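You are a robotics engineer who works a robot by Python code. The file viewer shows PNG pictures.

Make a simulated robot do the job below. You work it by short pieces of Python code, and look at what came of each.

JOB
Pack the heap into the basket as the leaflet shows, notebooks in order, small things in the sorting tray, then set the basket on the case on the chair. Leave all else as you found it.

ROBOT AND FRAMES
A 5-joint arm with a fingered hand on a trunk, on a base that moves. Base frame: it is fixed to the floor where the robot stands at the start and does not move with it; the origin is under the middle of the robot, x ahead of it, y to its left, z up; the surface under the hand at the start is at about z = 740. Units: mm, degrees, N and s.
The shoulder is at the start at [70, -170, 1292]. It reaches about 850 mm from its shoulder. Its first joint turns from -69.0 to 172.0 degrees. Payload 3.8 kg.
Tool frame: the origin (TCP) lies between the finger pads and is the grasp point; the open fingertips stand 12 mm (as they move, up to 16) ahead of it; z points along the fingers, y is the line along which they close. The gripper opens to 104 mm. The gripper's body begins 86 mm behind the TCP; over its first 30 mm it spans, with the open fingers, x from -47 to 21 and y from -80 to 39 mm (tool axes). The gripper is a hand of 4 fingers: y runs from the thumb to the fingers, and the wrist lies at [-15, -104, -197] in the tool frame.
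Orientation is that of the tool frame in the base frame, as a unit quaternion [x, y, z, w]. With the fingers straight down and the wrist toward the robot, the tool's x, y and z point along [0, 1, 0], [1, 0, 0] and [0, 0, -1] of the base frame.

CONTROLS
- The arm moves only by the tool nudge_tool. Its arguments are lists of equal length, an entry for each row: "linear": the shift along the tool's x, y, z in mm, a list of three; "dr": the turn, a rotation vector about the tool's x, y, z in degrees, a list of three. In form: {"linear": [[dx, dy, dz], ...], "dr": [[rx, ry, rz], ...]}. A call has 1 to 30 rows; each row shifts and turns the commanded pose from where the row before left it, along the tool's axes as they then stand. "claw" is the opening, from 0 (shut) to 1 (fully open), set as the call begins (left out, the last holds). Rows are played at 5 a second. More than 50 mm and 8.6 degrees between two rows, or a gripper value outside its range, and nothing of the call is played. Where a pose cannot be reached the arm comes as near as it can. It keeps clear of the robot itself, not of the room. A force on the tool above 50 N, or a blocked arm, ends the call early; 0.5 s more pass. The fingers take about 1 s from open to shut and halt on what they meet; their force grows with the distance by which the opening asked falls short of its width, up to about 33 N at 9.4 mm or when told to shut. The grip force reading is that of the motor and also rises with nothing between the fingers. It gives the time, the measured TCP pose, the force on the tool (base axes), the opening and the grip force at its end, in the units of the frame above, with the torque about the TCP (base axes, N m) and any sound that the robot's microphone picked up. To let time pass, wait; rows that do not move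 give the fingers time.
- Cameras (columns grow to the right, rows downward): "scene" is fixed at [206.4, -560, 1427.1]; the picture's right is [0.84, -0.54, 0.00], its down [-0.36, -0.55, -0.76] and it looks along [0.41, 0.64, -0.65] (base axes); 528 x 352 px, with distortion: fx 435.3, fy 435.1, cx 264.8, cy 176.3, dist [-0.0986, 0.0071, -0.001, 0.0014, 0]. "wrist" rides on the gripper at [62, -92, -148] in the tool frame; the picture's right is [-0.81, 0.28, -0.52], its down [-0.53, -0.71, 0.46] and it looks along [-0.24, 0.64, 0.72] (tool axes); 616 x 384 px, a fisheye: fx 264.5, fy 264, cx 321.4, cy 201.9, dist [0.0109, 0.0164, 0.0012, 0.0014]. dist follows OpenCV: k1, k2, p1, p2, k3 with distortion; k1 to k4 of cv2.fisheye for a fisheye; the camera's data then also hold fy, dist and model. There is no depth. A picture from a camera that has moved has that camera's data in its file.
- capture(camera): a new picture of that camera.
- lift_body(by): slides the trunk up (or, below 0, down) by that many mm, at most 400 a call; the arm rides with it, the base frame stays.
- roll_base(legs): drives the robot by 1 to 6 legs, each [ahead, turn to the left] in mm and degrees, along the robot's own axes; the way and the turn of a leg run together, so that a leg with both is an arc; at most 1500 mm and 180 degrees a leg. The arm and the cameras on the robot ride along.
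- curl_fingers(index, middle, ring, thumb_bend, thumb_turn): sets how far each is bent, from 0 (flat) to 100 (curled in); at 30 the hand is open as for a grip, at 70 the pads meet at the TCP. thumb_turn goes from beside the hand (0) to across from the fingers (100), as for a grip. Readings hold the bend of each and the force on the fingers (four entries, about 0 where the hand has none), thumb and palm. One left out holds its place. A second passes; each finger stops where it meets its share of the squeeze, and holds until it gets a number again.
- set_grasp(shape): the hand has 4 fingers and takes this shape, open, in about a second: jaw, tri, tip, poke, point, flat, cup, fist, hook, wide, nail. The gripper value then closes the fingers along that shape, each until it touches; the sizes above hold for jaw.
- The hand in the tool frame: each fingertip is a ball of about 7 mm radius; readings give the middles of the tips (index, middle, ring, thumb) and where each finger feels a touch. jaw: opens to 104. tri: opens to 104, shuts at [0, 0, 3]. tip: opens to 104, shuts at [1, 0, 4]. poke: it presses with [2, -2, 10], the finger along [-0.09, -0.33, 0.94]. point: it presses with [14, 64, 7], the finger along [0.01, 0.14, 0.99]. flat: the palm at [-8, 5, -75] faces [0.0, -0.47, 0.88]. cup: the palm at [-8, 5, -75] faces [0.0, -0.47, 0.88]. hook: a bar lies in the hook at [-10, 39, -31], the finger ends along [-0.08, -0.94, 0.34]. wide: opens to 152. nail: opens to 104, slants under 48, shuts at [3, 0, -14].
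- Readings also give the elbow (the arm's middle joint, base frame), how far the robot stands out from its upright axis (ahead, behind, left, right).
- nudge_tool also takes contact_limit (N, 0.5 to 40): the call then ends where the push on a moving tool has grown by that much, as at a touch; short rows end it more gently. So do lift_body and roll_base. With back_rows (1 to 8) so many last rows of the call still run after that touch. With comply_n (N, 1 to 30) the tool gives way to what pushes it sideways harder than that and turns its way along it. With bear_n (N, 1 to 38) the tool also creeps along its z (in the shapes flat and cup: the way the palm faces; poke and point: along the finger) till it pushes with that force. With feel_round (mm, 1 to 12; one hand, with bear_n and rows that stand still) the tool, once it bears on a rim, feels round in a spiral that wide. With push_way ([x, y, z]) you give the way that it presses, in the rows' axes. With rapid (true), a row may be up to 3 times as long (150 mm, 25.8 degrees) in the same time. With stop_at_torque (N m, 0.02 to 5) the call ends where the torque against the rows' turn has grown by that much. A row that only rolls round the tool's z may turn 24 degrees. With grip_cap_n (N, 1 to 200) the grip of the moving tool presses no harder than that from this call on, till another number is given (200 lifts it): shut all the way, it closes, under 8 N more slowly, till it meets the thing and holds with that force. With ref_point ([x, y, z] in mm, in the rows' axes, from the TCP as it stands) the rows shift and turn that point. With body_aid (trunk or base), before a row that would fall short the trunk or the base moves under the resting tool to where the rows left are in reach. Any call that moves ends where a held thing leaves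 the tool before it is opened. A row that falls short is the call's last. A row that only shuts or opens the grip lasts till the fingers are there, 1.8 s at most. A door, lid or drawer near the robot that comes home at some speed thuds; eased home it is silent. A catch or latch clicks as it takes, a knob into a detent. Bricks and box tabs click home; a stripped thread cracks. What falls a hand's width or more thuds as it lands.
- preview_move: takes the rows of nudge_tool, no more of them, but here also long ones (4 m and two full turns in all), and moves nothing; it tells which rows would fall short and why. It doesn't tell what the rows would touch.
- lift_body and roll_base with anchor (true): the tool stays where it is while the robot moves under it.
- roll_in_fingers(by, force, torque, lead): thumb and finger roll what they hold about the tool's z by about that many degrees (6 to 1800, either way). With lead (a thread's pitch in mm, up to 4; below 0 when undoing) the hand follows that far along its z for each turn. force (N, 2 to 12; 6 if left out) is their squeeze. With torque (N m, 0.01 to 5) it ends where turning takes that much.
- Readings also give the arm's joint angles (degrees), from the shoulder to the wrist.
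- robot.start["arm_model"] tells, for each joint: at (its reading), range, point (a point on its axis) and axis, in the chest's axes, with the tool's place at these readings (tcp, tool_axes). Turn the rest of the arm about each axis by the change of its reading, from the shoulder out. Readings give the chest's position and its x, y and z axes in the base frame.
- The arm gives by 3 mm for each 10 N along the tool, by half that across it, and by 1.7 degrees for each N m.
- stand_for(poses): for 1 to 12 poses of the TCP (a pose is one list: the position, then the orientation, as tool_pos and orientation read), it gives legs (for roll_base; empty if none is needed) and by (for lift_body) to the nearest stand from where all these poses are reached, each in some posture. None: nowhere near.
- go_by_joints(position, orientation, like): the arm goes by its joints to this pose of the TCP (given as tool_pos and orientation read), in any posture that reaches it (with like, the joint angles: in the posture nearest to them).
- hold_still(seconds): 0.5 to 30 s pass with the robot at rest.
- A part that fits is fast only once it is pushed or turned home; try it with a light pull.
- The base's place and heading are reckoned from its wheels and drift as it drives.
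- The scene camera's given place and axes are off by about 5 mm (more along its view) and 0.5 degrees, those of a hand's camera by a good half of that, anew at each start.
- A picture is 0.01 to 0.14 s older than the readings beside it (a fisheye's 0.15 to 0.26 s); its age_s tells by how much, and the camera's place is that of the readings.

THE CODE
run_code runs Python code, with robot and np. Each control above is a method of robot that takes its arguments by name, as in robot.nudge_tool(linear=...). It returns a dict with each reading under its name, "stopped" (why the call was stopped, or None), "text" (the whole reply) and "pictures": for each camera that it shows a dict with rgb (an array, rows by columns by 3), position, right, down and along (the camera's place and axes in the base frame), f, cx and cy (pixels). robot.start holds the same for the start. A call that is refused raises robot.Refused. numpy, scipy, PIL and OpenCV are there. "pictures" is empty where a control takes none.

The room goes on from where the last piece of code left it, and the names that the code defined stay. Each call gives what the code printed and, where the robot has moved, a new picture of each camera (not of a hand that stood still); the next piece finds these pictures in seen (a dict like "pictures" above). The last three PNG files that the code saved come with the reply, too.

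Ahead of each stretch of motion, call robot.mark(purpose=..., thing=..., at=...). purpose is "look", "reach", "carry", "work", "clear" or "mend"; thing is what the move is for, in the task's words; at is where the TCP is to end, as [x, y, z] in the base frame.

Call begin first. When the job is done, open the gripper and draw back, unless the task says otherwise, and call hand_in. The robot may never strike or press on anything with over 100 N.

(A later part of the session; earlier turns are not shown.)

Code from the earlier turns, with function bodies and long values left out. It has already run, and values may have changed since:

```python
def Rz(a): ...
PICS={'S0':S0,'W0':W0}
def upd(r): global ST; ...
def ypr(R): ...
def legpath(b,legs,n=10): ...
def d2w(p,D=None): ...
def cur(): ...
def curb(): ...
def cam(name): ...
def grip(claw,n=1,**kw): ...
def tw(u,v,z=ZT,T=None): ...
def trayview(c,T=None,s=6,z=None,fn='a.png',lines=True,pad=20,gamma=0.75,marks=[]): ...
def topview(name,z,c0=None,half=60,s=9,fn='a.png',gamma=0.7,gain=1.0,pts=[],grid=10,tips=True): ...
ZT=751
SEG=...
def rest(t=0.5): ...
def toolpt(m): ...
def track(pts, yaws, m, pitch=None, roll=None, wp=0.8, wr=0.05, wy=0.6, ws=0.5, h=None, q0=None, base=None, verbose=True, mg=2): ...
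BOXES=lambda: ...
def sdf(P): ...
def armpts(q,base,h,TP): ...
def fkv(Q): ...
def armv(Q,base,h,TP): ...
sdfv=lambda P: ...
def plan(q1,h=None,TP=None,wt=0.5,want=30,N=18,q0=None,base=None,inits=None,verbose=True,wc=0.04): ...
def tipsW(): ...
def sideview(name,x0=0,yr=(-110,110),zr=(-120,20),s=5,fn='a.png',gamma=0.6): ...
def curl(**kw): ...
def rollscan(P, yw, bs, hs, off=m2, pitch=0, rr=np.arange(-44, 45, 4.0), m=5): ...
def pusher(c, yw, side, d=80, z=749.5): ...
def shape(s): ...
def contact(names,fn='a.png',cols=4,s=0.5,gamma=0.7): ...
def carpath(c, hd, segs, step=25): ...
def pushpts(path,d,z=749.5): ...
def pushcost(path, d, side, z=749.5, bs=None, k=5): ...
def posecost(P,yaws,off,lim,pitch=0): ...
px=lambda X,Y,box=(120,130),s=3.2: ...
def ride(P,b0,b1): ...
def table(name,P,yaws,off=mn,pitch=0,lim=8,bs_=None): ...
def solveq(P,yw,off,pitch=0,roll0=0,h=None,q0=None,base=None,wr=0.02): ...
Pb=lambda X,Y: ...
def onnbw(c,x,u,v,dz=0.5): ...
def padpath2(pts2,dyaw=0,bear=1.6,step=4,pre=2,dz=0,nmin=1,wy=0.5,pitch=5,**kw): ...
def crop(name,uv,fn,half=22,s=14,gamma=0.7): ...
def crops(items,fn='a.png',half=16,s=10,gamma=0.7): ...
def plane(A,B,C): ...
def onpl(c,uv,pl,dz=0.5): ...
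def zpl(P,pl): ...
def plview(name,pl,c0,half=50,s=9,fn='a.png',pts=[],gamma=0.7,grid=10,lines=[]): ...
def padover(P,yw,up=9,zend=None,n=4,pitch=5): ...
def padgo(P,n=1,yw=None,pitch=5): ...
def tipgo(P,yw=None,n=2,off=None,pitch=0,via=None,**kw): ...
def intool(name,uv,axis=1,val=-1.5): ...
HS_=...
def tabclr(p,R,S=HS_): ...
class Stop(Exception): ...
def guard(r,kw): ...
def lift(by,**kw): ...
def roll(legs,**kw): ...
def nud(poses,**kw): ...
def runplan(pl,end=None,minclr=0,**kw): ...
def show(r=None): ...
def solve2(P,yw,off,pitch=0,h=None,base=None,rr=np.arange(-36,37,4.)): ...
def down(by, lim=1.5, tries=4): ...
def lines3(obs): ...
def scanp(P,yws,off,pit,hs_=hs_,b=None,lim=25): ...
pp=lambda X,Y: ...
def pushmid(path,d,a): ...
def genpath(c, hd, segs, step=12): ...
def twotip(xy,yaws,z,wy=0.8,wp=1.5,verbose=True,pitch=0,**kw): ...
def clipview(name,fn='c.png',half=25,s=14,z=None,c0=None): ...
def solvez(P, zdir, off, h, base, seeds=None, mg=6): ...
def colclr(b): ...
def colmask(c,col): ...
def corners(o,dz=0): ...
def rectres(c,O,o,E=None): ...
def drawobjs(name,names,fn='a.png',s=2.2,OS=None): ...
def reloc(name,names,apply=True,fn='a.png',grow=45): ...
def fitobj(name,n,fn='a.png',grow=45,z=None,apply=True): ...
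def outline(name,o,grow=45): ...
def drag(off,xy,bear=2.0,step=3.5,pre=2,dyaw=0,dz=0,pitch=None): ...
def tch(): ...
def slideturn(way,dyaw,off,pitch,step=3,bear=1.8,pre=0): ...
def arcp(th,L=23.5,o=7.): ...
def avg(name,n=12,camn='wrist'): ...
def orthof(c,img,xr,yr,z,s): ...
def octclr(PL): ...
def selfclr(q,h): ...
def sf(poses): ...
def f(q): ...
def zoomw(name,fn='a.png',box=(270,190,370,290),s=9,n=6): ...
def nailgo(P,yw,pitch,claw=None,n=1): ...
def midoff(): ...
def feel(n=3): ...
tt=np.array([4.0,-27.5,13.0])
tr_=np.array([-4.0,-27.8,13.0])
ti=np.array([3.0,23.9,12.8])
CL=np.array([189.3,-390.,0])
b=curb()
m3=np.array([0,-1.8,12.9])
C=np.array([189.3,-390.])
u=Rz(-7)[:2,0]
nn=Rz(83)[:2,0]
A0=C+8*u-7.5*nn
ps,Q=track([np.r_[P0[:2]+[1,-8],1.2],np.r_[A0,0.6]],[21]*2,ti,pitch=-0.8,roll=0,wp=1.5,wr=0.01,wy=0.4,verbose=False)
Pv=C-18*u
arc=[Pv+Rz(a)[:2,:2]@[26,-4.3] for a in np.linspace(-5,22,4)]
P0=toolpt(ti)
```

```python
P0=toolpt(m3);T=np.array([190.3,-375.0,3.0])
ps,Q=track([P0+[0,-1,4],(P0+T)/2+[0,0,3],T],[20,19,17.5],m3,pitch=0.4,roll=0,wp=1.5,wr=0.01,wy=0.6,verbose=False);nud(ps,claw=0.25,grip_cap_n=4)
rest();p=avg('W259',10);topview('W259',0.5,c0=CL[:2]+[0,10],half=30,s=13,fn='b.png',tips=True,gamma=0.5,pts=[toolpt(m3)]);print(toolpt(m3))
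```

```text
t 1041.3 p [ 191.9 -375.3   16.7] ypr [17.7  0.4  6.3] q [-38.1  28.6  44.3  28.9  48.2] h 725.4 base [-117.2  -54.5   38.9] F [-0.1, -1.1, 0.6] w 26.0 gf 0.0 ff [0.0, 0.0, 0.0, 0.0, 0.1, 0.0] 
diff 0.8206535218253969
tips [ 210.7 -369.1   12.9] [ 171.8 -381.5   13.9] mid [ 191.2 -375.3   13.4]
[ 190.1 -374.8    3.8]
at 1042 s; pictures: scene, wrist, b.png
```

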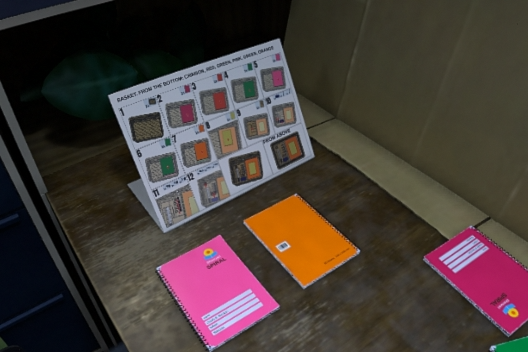

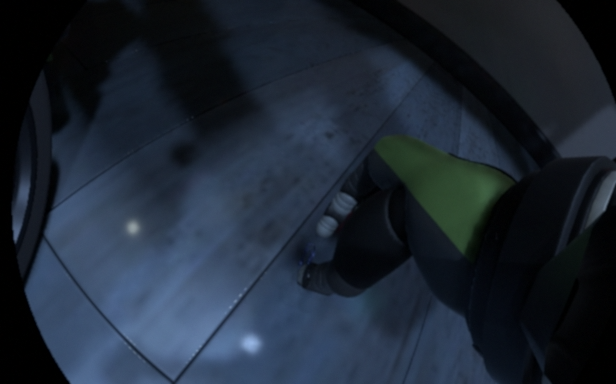

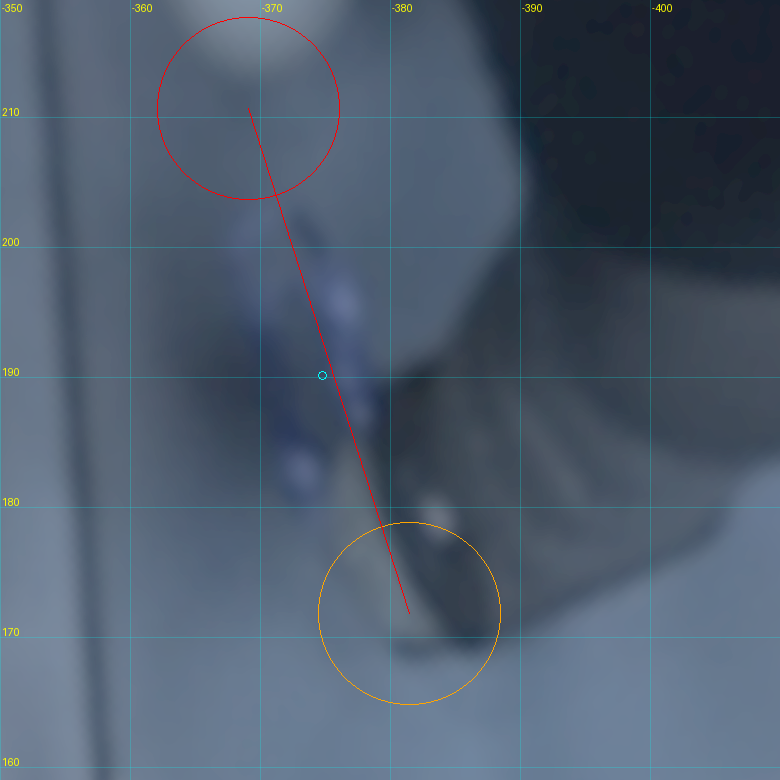

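```python
down(-8,lim=3);feel(1)
```

```text
t 1042.9 p [ 192.4 -375.3   12.3] ypr [17.7  0.4  6.3] q [-37.9  28.6  44.1  29.   48.2] h 723.8 base [-117.6  -55.7   38.9] F [0.2, 0.2, 1.4] w 26.0 gf 0.2 ff [0.1, 0.1, 0.1, 0.0, 2.1, 0.0] STOP the force on the tool changed by as much as was asked; the commanded pose is now the measured one
    ['touch: [-, -, -, [-6.1, -23.1, 11.6]]']
w 27.7 ff [0.  0.1] z [8.6 9.6] sep 40.8 index [] thumb [] [[0.2, 19.6, 3.9], [0.3, -21.2, 2.6]]
at 1043 s; pictures: scene, wrist
```

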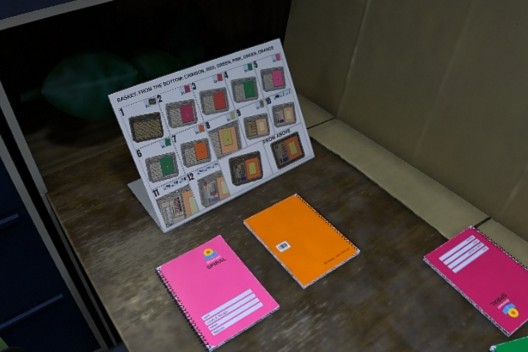

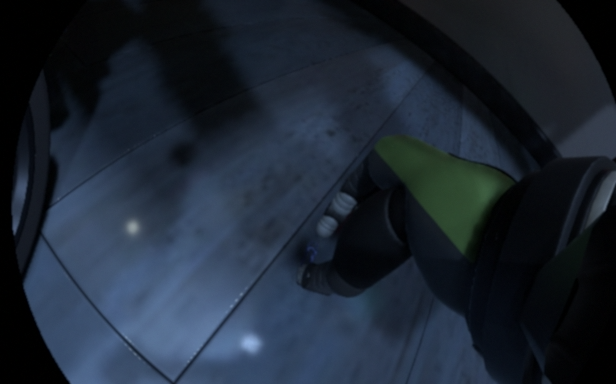

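```python
P0=toolpt(m3)
ps,Q=track([np.r_[190.0,-374.3,P0[2]]],[21.5],m3,pitch=-0.1,roll=0,wp=2,wr=0.01,wy=1.0,verbose=False);print(ypr(ps[0][1]))
R=cur()[1]
try: nud(ps,hold=5,bear_n=5,push_way=(R.T@[0,0,-1.]).round(3).tolist())
except Stop as e: print(e)
feel(1)
```

```text
[21.3 -0.   3.4]
t 1045.1 p [ 192.7 -374.5   10.8] ypr [21.4  0.3  3.5] q [-38.5  28.5  46.1  27.2  43.5] h 723.9 base [-117.8  -55.6   38.9] F [-0.1, 0.8, 7.3] w 24.1 gf 0.1 ff [2.7, 0.1, 0.0, 0.0, 3.8, 0.0] 
    ['mean force: [-0.18, -0.55, 4.97]', 'touch: [[2.8, 20.0, 12.2], -, -, [2.3, -22.8, 12.3]]']
w 22.4 ff [3.6 3.4] z [6.8 8.3] sep 38.4 index [[2.2, 2.7, 8.3]] thumb [[2.5, -2.6, 9.5]] [[0.2, 17.8, 4.3], [0.5, -20.6, 2.6]]
at 1046 s; pictures: scene, wrist
```

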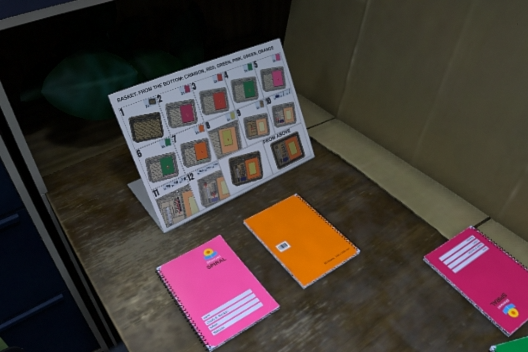

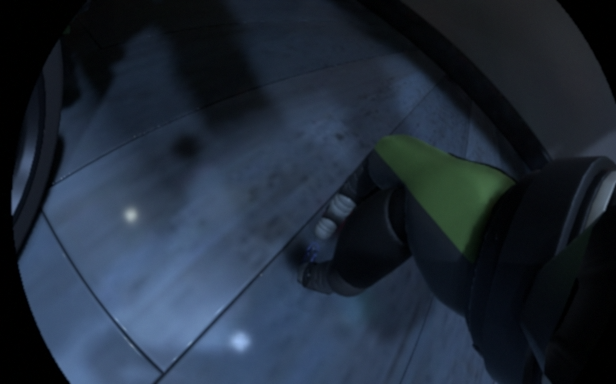

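```python
grip(0,n=4,grip_cap_n=4);tch();feel(1);zoomw('W260',box=(275,200,365,300))
```

```text
t 1047.0 p [ 198.5 -373.    12.8] ypr [21.6  1.2  3.5] q [-37.9  28.7  45.1  28.4  43.5] h 723.5 base [-117.8  -54.4   38.9] F [4.6, 0.9, 13.6] w 2.0 gf 0.0 ff [13.3, 0.0, 0.1, 0.1, 0.1, 0.1] 
    ['mean force: [2.0, 0.66, 9.71]', 'touch: [[2.9, 17.1, 13.6], -, -, -]']
tips [0.3, 12.8, 6.1] [-0.2, -10.4, 3.3] bend [61.0, 93.0, 95.0, 67.0, 100.0] ff [13.3, 0.0, 0.1, 0.1, 0.1, 0.1] F [4.6, 0.9, 13.6] ['touch: [[2.9, 17.1, 13.6], -, -, -]'] [[210.2, -367.6, 7.0], [188.9, -376.8, 9.3]]
w 0.1 ff [10.6  0. ] z [6.9 9.9] sep 16.8 index [[1.4, 5.2, 6.3]] thumb [] [[1.0, 10.9, 6.6], [0.1, -5.5, 3.2]]
diff 7.6344851979617605
at 1048 s; pictures: scene, wrist, a.png
```

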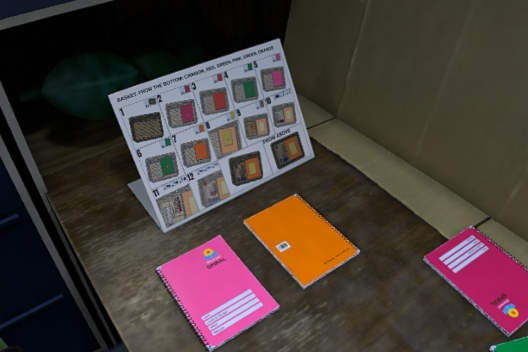

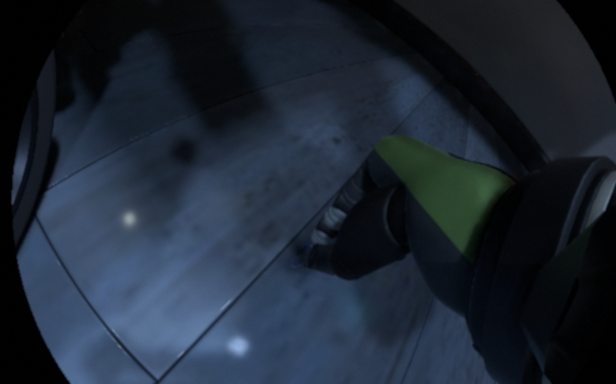

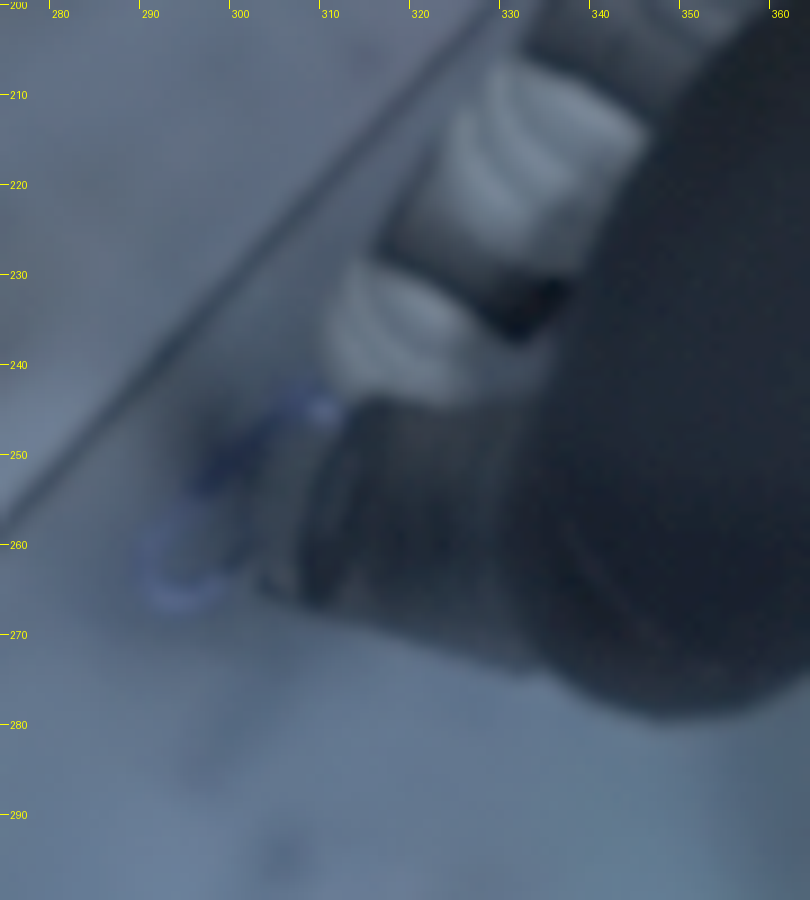

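```python
lift(7);grip(0.165,n=3);tch()
rest();p=avg('W261',10);topview('W261',0.5,c0=CL[:2]+[0,15],half=30,s=13,fn='b.png',tips=True,gamma=0.5,pts=[toolpt(m3)]);print(toolpt(m3))
```

```text
t 1048.3 p [ 191.5 -374.4   15.8] ypr [21.3  0.3  3.3] q [-38.2  28.4  45.5  27.5  43.3] h 730.1 base [-116.   -55.6   38.9] F [-0.5, 0.4, 0.1] w 0.1 gf 3.9 ff [0.0, 0.0, 0.1, 0.0, 0.0, 0.0] 
t 1049.7 p [ 191.9 -374.5   16.2] ypr [21.3  0.3  3.3] q [-38.3  28.4  45.6  27.4  43.4] h 730.1 base [-115.9  -55.5   38.9] F [-0.1, -0.1, -0.1] w 15.0 gf 0.1 ff [0.1, 0.1, 0.1, 0.0, 0.0, 0.1] 
    ['mean force: [-0.03, 0.14, 0.17]']
tips [-0.1, 14.9, 4.3] [0.0, -15.9, 2.9] bend [63.0, 93.0, 95.0, 63.0, 100.0] ff [0.1, 0.1, 0.1, 0.0, 0.0, 0.1] F [-0.1, -0.1, -0.1] [] [[205.8, -368.9, 12.0], [177.1, -380.1, 13.2]]
diff 2.131769705988456
tips [ 205.8 -368.8   12. ] [ 177.1 -380.    13.2] mid [ 191.4 -374.4   12.6]
[ 190.  -374.3    3.3]
at 1050 s; pictures: scene, wrist, b.png
```

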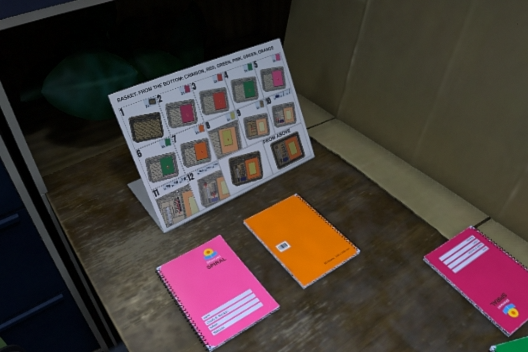

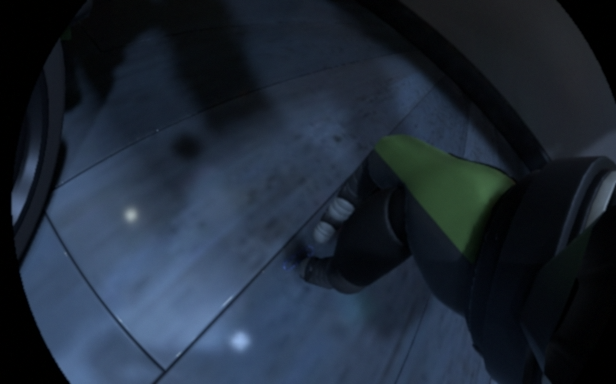

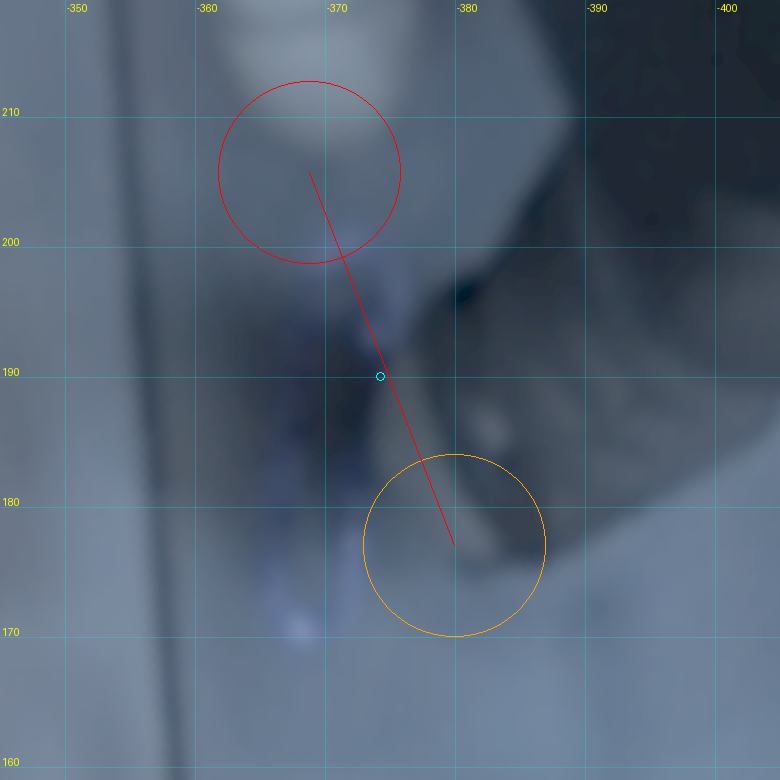

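```python
ti2=np.array([1.5,17.3,12.6]);C=np.array([185.3,-370.3]);u=Rz(-8)[:2,0];nn=Rz(82)[:2,0]
A0=C+10.5*u-7.5*nn;P0=toolpt(ti2)
ps,Q=track([np.r_[(P0[:2]+A0)/2+[0,-2],3],np.r_[A0,0.3]],[21]*2,ti2,pitch=-0.8,roll=0,wp=1.5,wr=0.01,wy=0.4,verbose=False);nud(ps)
Pv=C-26*u
arc=[Pv+Rz(a)[:2,:2]@[36.5,-4.0] for a in np.linspace(-6,20,4)]
try: drag(ti2,arc,bear=2.0,step=3.0,pre=3,pitch=-0.8)
except Stop as e: print(e)
p=avg('W262',10);topview('W262',0.5,c0=CL[:2]+[0,25],half=30,s=13,fn='b.png',tips=True,gamma=0.5,pts=[toolpt(ti2)]);print(toolpt(ti2),arc[-1])
```

```text
t 1051.0 p [ 179.6 -385.8   14.9] ypr [20.8 -1.2  2.4] q [-38.7  28.2  44.   27.6  43.1] h 730.1 base [-115.9  -55.5   38.9] F [-0.1, -0.2, -0.1] w 15.0 gf 0.0 ff [0.0, 0.0, 0.0, 0.1, 0.1, 0.0] 
t 1053.6 p [ 180.5 -368.4   12.6] ypr [21.  -0.7  3.3] q [-38.7  27.3  46.7  25.8  42.7] h 730.0 base [-116.   -55.4   38.9] F [0.1, -0.6, 1.8] w 18.7 gf 0.0 ff [1.9, 0.0, 0.0, 0.1, 0.0, 0.0] 
    ['touch: [[3.1, 17.4, 13.3], -, -, -]']
[ 195.7 -360.2   -0.1]
diff 1.2376767113095237
tips [ 194.3 -362.9    8.1] [ 165.6 -373.9    9.9] mid [ 179.9 -368.4    9. ]
[ 195.7 -360.2   -0.1] [ 195.2 -358. ]
at 1054 s; pictures: scene, wrist, b.png
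```

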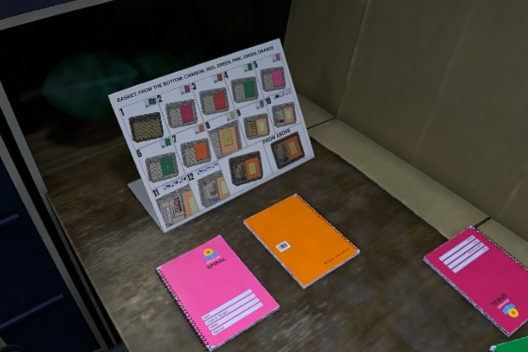

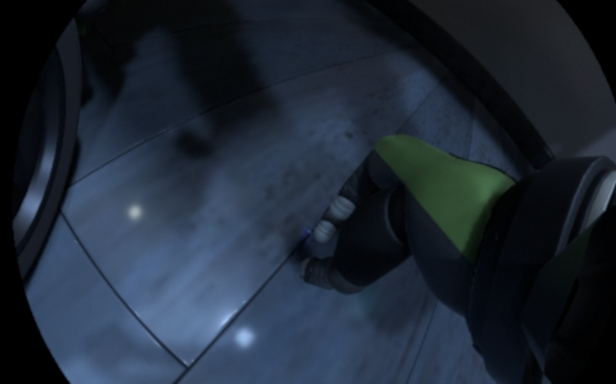

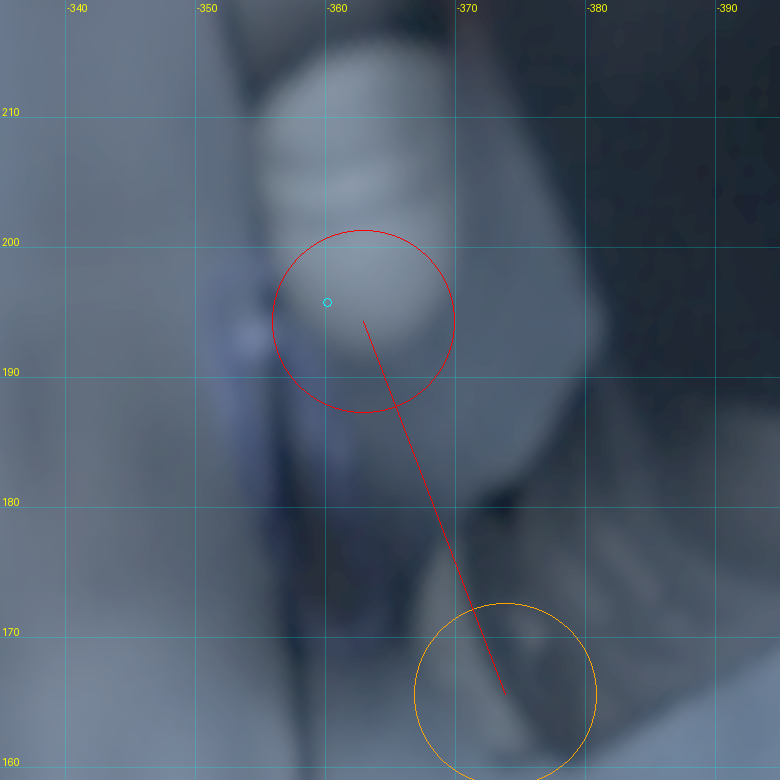

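```python
P0=toolpt(ti2)
drag(ti2,[P0[:2]+[-1.0,4.5]],bear=2.0,step=2.3,pre=0,pitch=-0.8)
p=avg('W263',10);topview('W263',0.5,c0=CL[:2]+[0,30],half=30,s=13,fn='b.png',tips=True,gamma=0.5,pts=[toolpt(ti2)]);print(toolpt(ti2))
scanp([184,-355,0],[18,21,24],m3,0,hs_=np.arange(715,780,5.),lim=12)
```

```text
t 1054.9 p [ 179.8 -363.6   13.5] ypr [20.9 -0.9  3.8] q [-39.2  27.2  48.2  24.8  43. ] h 730.1 base [-116.1  -55.3   38.9] F [-0.4, -2.2, 3.6] w 16.2 gf 0.0 ff [3.1, 0.0, 0.0, 0.1, 0.0, 0.0] 
    ['touch: [[3.4, 18.0, 12.2], -, -, -]']
[ 195.  -355.3    0.8]
diff 2.9488706822691197
tips [ 194.  -357.8    8.7] [ 164.9 -369.1   10.8] mid [ 179.4 -363.5    9.8]
[ 195.  -355.3    0.8]
  pit 0 yaw 18 [(715, 8), (725, 6), (735, 5), (745, 4), (755, 3), (765, 1)]
  pit 0 yaw 21 [(715, 5), (725, 4), (735, 3), (745, 2), (755, 1), (765, 0), (775, -1)]
  pit 0 yaw 24 [(715, 3), (725, 2), (735, 1), (745, 0), (755, 0), (765, -1)]
at 1055 s; pictures: scene, wrist, b.png
```

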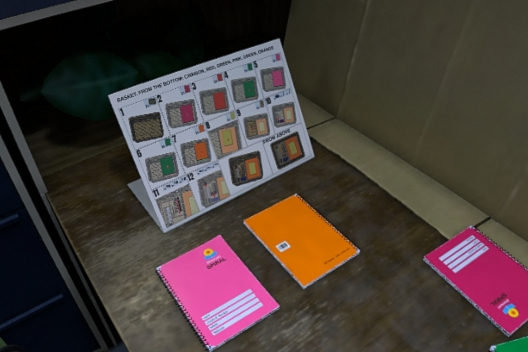

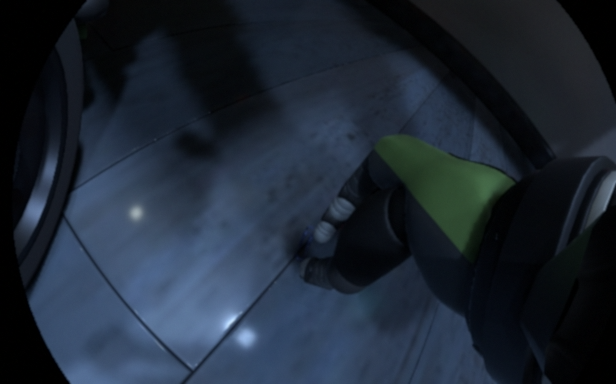

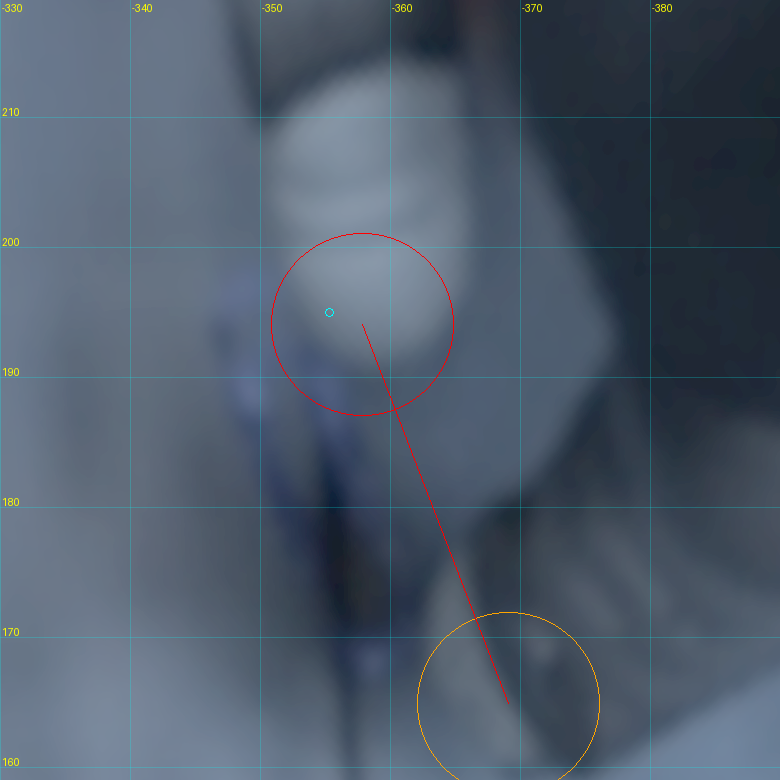

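```python
m4=np.array([-1.8,-0.8,12.7]);P0=toolpt(m4);T=np.array([182.9,-354.1,2.6])
ps,Q=track([P0+[0,-0.5,3.5],(P0+T)/2+[0,0,2.5],T],[21,20.5,20],m4,pitch=0.4,roll=0,wp=1.5,wr=0.01,wy=0.8,verbose=False);nud(ps,claw=0.2)
rest();p=avg('W264',10);topview('W264',0.5,c0=T[:2],half=30,s=13,fn='b.png',tips=True,gamma=0.5,pts=[toolpt(m4),toolpt(m4+[0,20,0]),toolpt(m4+[0,-20,0])]);print(toolpt(m4))
```

```text
t 1055.9 p [ 182.5 -351.3   13.6] ypr [19.5  0.5  6.2] q [-38.8  26.8  48.1  26.6  45. ] h 730.1 base [-115.9  -55.5   38.9] F [0.1, 0.3, 0.4] w 22.2 gf 0.1 ff [0.0, 0.0, 0.0, 0.0, 0.0, 0.0] 
diff 0.919179236562049
tips [ 197.9 -345.4   10.4] [ 165.3 -357.3   10.8] mid [ 181.6 -351.3   10.6]
[ 181.8 -352.1    0.8]
at 1056 s; pictures: scene, wrist, b.png
```

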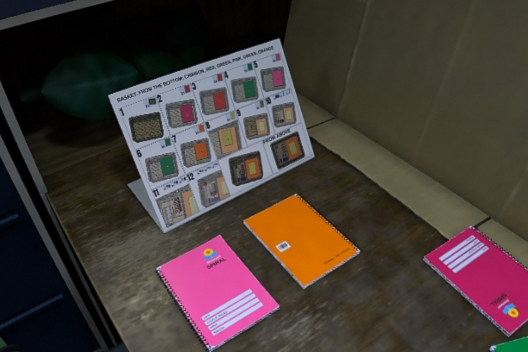

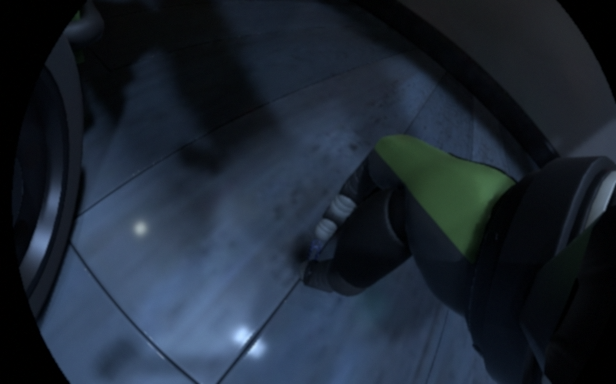

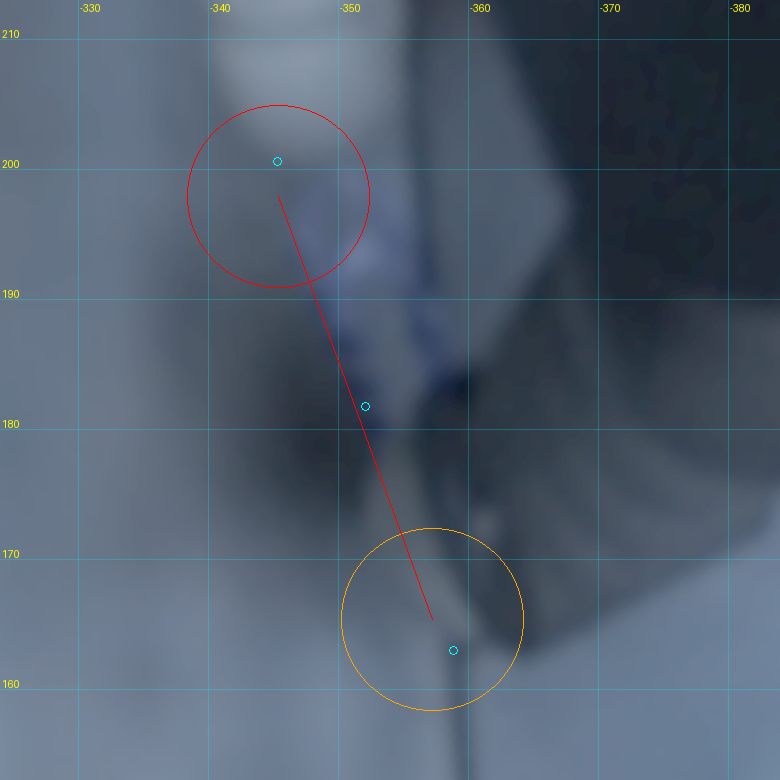

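```python
T=np.array([184.0,-354.6,0.6])
ps,Q=track([T],[21.0],m4,pitch=0.3,roll=0,wp=2,wr=0.01,wy=1.0,verbose=False);print(ypr(ps[0][1]));nud(ps)
R=cur()[1]
grip(0.2,n=4,bear_n=2.5,push_way=(R.T@[0,0,-1.]).round(3).tolist());tch()
p=avg('W265',10);topview('W265',-0.3,c0=T[:2],half=30,s=13,fn='b.png',tips=True,gamma=0.5,pts=[toolpt(m4),toolpt(m4+[0,20,0]),toolpt(m4+[0,-20,0])]);print(toolpt(m4))
```

```text
[20.9  0.3  4.8]
t 1057.1 p [ 183.4 -353.9   13.6] ypr [20.9  0.2  5. ] q [-38.9  27.   48.5  25.7  43.5] h 730.1 base [-115.9  -55.5   38.9] F [0.5, -0.2, 0.3] w 22.2 gf 0.0 ff [0.1, 0.1, 0.0, 0.0, 0.1, 0.0] 
t 1058.2 p [ 184.3 -353.4   11.7] ypr [20.6  0.4  4.8] q [-38.3  26.7  47.6  26.1  43.1] h 730.1 base [-116.   -55.5   38.9] F [-0.7, 0.2, 0.4] w 22.2 gf 0.1 ff [0.4, 0.1, 0.1, 0.1, 0.3, 0.0] 
    ['mean force: [-0.09, 0.03, 0.38]', 'touch: [[3.5, 19.6, 11.9], -, -, [0.7, -20.6, 12.3]]']
tips [0.1, 16.7, 3.4] [0.0, -17.9, 2.6] bend [62.0, 93.0, 95.0, 61.0, 100.0] ff [0.4, 0.1, 0.1, 0.1, 0.3, 0.0] F [-0.7, 0.2, 0.4] ['touch: [[3.5, 19.6, 11.9], -, -, [0.7, -20.6, 12.3]]'] [[199.9, -347.2, 8.4], [167.5, -359.5, 9.0]]
diff 0.8704497542388168
tips [ 199.9 -347.2    8.4] [ 167.5 -359.5    9. ] mid [ 183.7 -353.3    8.7]
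[ 183.9 -354.4   -1.1]
at 1058 s; pictures: scene, wrist, b.png
```

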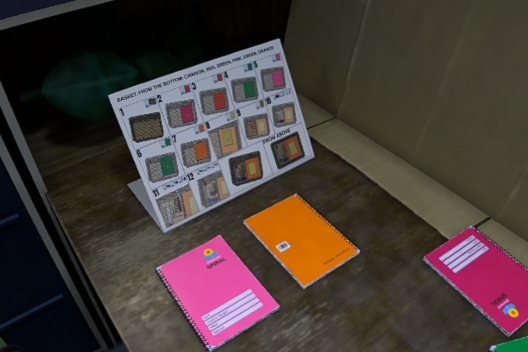

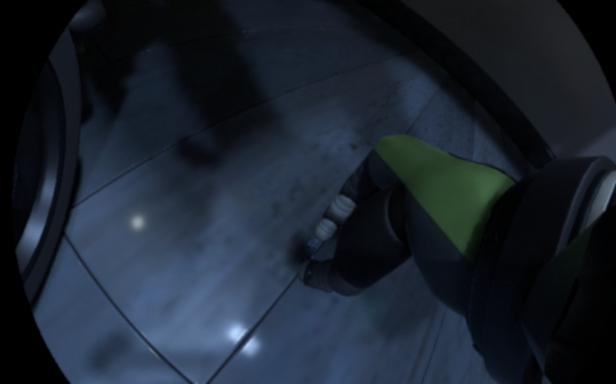

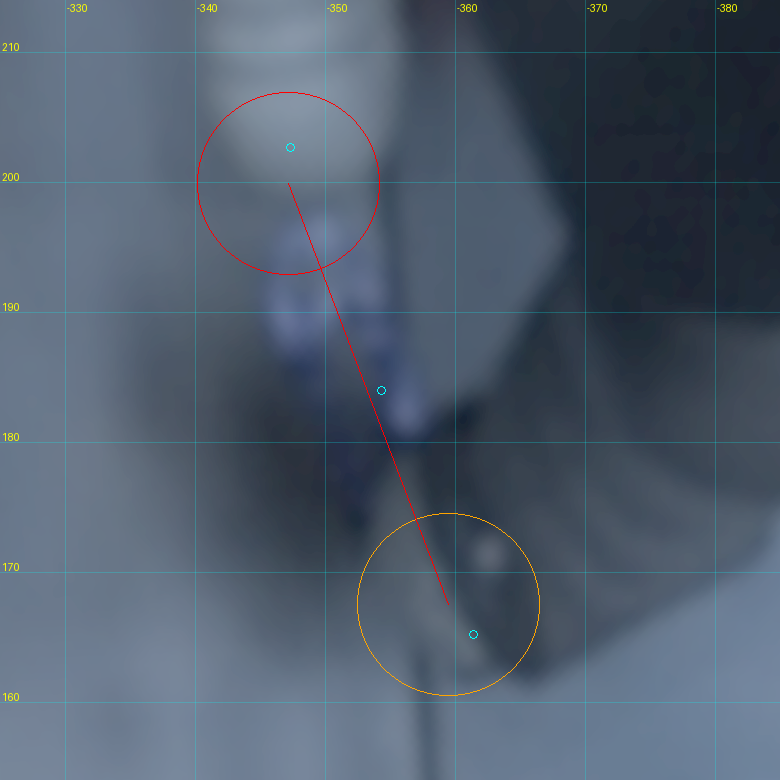

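```python
pw=(cur()[1].T@[0,0,-1.]).round(3).tolist()
r=upd(robot.nudge_tool(linear=[[1.3,0,0],[0,0,0],[0,0,0]],dr=[[0,0,0]]*3,bear_n=2,push_way=pw));show(r);tch()
grip(0,n=4,grip_cap_n=3,bear_n=2,push_way=pw);tch();zoomw('W266',box=(275,200,365,300))
```

```text
t 1059.0 p [ 184.1 -352.6   11.6] ypr [20.8  0.4  4.8] q [-38.4  26.7  47.9  25.8  43.1] h 730.1 base [-116.   -55.5   38.9] F [0.8, 0.1, 0.3] w 22.2 gf 0.1 ff [0.1, 0.0, 0.0, 0.0, 0.3, 0.0] 
    ['mean force: [0.38, 0.23, 0.0]', 'touch: [-, -, -, [1.8, -20.9, 11.5]]']
tips [0.1, 16.7, 3.4] [0.0, -17.9, 2.6] bend [62.0, 93.0, 95.0, 61.0, 100.0] ff [0.1, 0.0, 0.0, 0.0, 0.3, 0.0] F [0.8, 0.1, 0.3] ['touch: [-, -, -, [1.8, -20.9, 11.5]]'] [[199.6, -346.3, 8.3], [167.3, -358.8, 8.9]]
t 1060.6 p [ 184.2 -353.3   11.8] ypr [20.7  0.6  4.8] q [-38.3  26.7  47.8  26.   43.2] h 730.1 base [-116.1  -55.4   38.9] F [1.7, 0.9, 3.2] w 11.1 gf 2.7 ff [4.7, 0.0, 0.0, 0.1, 2.4, 0.0] 
    ['mean force: [1.44, 0.13, 3.1]', 'touch: [[1.3, 15.2, 12.0], -, -, [-0.6, -16.4, 12.6]]']
tips [0.2, 14.2, 3.9] [0.4, -14.3, 2.5] bend [64.0, 97.0, 98.0, 66.0, 100.0] ff [4.7, 0.0, 0.0, 0.1, 2.4, 0.0] F [1.7, 0.9, 3.2] ['touch: [[1.3, 15.2, 12.0], -, -, [-0.6, -16.4, 12.6]]'] [[197.4, -347.8, 8.1], [170.7, -357.8, 9.2]]
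diff 5.373297709235209
at 1061 s; pictures: scene, wrist, a.png
```

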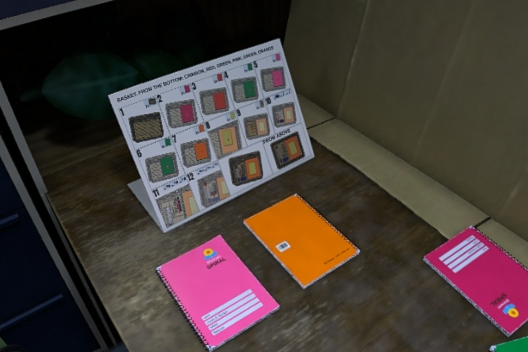

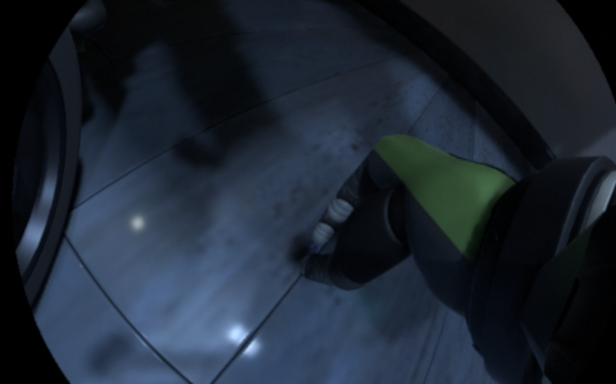

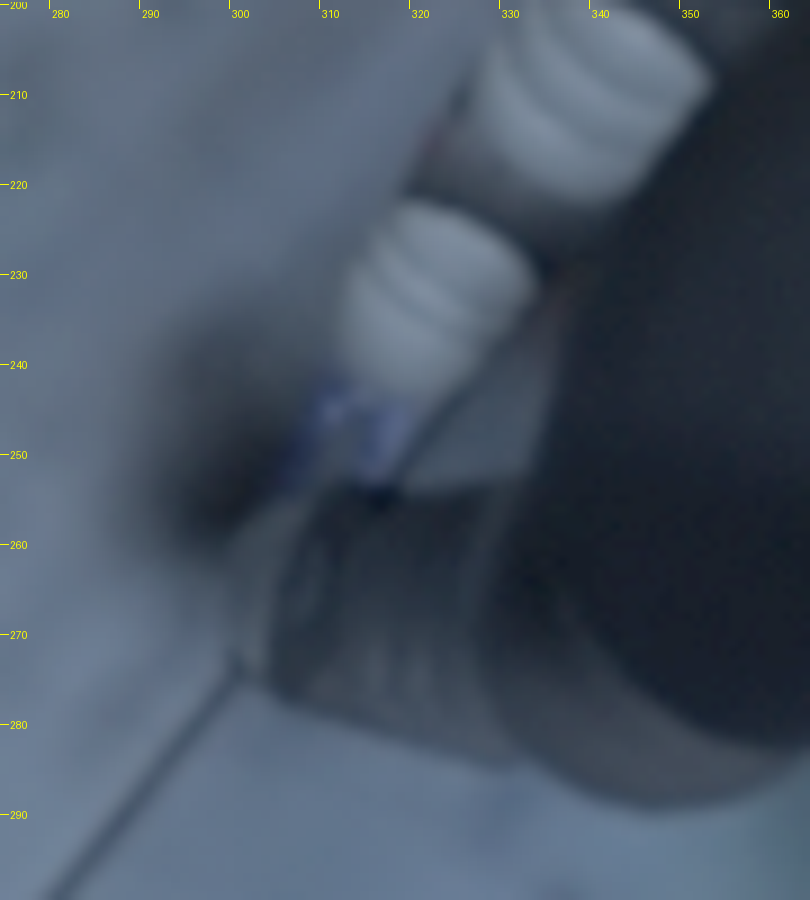

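```python
try: lift(10,contact_limit=30)
except Stop as e: print(e)
tch();feel(1);zoomw('W267',box=(275,200,365,300))
```

```text
t 1061.9 p [ 183.7 -352.2   22.5] ypr [20.8  0.3  4.9] q [-38.5  26.7  48.1  25.7  43.1] h 740.7 base [-115.8  -54.4   38.9] F [-0.1, -0.1, -0.3] w 11.1 gf 2.8 ff [2.4, 0.0, 0.0, 0.1, 2.6, 0.1] 
    ['touch: [[-0.8, 13.6, 12.2], -, -, [-0.1, -16.3, 12.0]]']
tips [0.6, 12.3, 4.5] [0.4, -14.3, 2.5] bend [64.0, 97.0, 98.0, 66.0, 100.0] ff [2.4, 0.0, 0.0, 0.1, 2.6, 0.1] F [-0.1, -0.1, -0.3] ['touch: [[-0.8, 13.6, 12.2], -, -, [-0.1, -16.3, 12.0]]'] [[194.9, -347.0, 18.1], [170.1, -356.7, 20.0]]
w 11.1 ff [2.6 2.4] z [18.2 20.1] sep 26.7 index [[-1.9, 2.1, 7.4]] thumb [[-0.4, -2.5, 9.6]] [[0.6, 12.3, 4.5], [0.4, -14.3, 2.5]]
diff 3.9887575532106783
at 1062 s; pictures: scene, wrist, a.png
```

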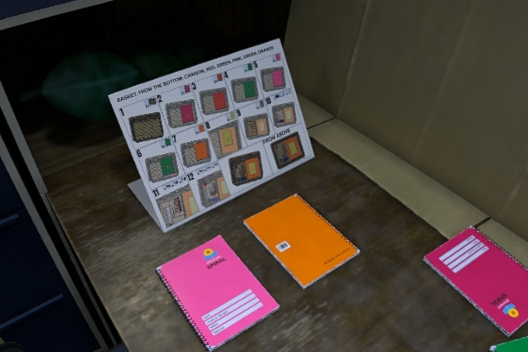

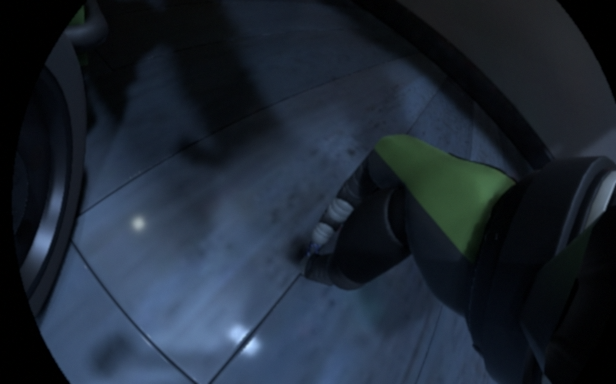

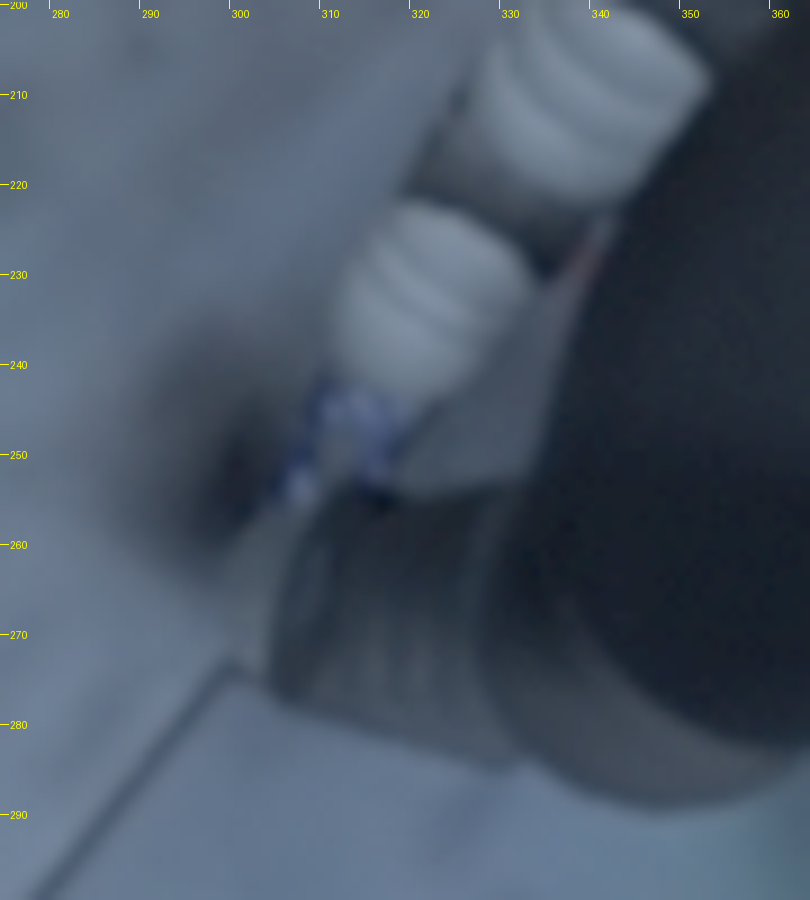

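```python
for k in list(PICS)[-70:-25]:
    st=PICS[k].get('st');
    if st: print(k,st['clock'],np.round(d2w(st['tool_pos'],PICS[k]['DR'])),st['shape'],end=' | ')
```

```text
W201 761.1 [ 307. -735.  795.] nail | W202 767.8 [ 307. -734.  805.] nail | W203 773.1 [ 672. -455.  794.] tip | W204 781.7 [ 654. -349.  755.] tip | W205 787.6 [ 566. -139.  751.] tip | W206 790.3 [464. -70. 751.] tip | W207 799.6 [ 498. -576.  775.] tip | W208 807.1 [ 554. -483.  755.] tip | W209 811.6 [ 627. -206.  752.] tip | S209 811.6 [ 627. -206.  752.] tip | W210 820.1 [ 415. -569.  765.] point | W211 828.3 [ 309. -491.  741.] point | W212 831.2 [ 416. -573.  758.] point | W213 833.2 [ 408. -579.  741.] point | W214 836.9 [ 392. -569.  740.] point | W215 844.1 [ 323. -511.  742.] point | W216 848.9 [ 254. -459.  743.] point | W217 850.7 [ 255. -460.  787.] point | W218 863.3 [ 267. -399.  911.] tip | S218 863.3 [ 261. -392.  911.] tip | W219 866.8 [ 267. -399.  816.] fingers | W220 872.6 [ 262. -401.  757.] fingers | W221 873.8 [ 262. -404.  753.] fingers | W222 875.3 [ 262. -404.  741.] fingers | W223 879.4 [ 224. -390.  738.] fingers | W224 882.3 [ 217. -385.  738.] fingers | W225 886.2 [ 214. -387.  737.] fingers | W226 888.0 [ 215. -387.  738.] fingers | W227 889.7 [ 214. -385.  737.] fingers | W228 890.6 [ 214. -385.  737.] tip | W229 895.6 [ 190. -357.  766.] tip | W230 900.2 [ 199. -363.  792.] tip | W231 910.3 [ 191. -403.  777.] tip | W232 916.4 [ 228. -435.  781.] tip | W233 920.2 [ 190. -437.  784.] tip | W234 928.5 [ 204. -428.  779.] tip | W235 933.7 [ 217. -418.  779.] tip | W236 942.6 [ 197. -369.  752.] tip | W237 947.1 [ 195. -372.  736.] tip | W238 952.0 [ 181. -368.  736.] tip | W239 959.2 [ 190. -365.  770.] tip | S239 959.2 [ 190. -365.  770.] tip | W240 963.3 [ 141. -409.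  791.] tip | W241 970.0 [240. -39. 791.] tip | W242 984.0 [ 118. -382.  118.] nail |
at 1062 s; pictures: none, as the robot has not moved
```

```python
trayview(cam('W202'),fn='a.png');print(ZT,SEG,HS_.shape)
print(tw(19,21),tw(0,0),tw(192,0),tw(0,119))
for b in [(-120,-163,-7),(-100,-300,-30),(-120,-400,-20),(-60,-450,-10),(-115,-55,-30),(-115,-55,-45)]:
    print(b);scanp(tw(19,21,755),[-152,-107,-62,-17,28,73],m4,0,hs_=np.arange(1150,1480,20.),b=b,lim=25)
```

```text
751 [((0.7, -1.3), (189.5, -1.3)), ((0.7, 116.5), (189.5, 116.5)), ((189.5, -1.3), (189.5, 116.5)), ((0.7, -1.3), (0.7, 116.5)), ((0.7, 45.3), (189.5, 45.3)), ((36, -1.3), (36, 45.3)), ((36, 16.7), (189.5, 16.7)), ((145.3, 45.3), (145.3, 116.5)), ((106.2, 45.3), (106.2, 116.5)), ((0.7, 70), (106.2, 70)), ((80.5, 70), (80.5, 116.5)), ((56.5, 70), (56.5, 116.5)), ((32.5, 70), (32.5, 116.5))] (15, 4)
[ 313.9 -731.2  751. ] [ 286.5 -724.   751. ] [ 374.9 -894.4  751. ] [ 392.2 -669.2  751. ]
(-120, -163, -7)
  pit 0 yaw -62 [(1150, -13), (1190, -11), (1230, -8), (1270, -5), (1310, -2), (1350, 0), (1390, 4)]
  pit 0 yaw -17 [(1370, -24), (1410, -22)]
(-100, -300, -30)
  pit 0 yaw -62 [(1150, 22), (1190, 22), (1230, 23), (1270, 23), (1310, 23), (1350, 23), (1390, 24), (1430, 24)]
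  pit 0 yaw -17 [(1150, -9), (1190, -9), (1230, -9), (1270, -9), (1310, -9), (1350, -9), (1390, -9), (1430, -9)]
(-120, -400, -20)
  pit 0 yaw -17 [(1150, -2), (1190, -2), (1230, -2), (1270, -2), (1310, -2), (1350, -2), (1390, -2), (1430, -2), (1470, -2)]
(-60, -450, -10)
  pit 0 yaw -17 [(1150, -4), (1190, -3), (1230, -2), (1270, -1), (1310, -1), (1350, 0), (1390, 0), (1430, 0), (1470, 0)]
(-115, -55, -30)
  pit 0 yaw -62 [(1150, 2), (1190, 3), (1230, 4)]
(-115, -55, -45)
  pit 0 yaw -17 [(1150, -22)]
at 1062 s; pictures: a.png
```

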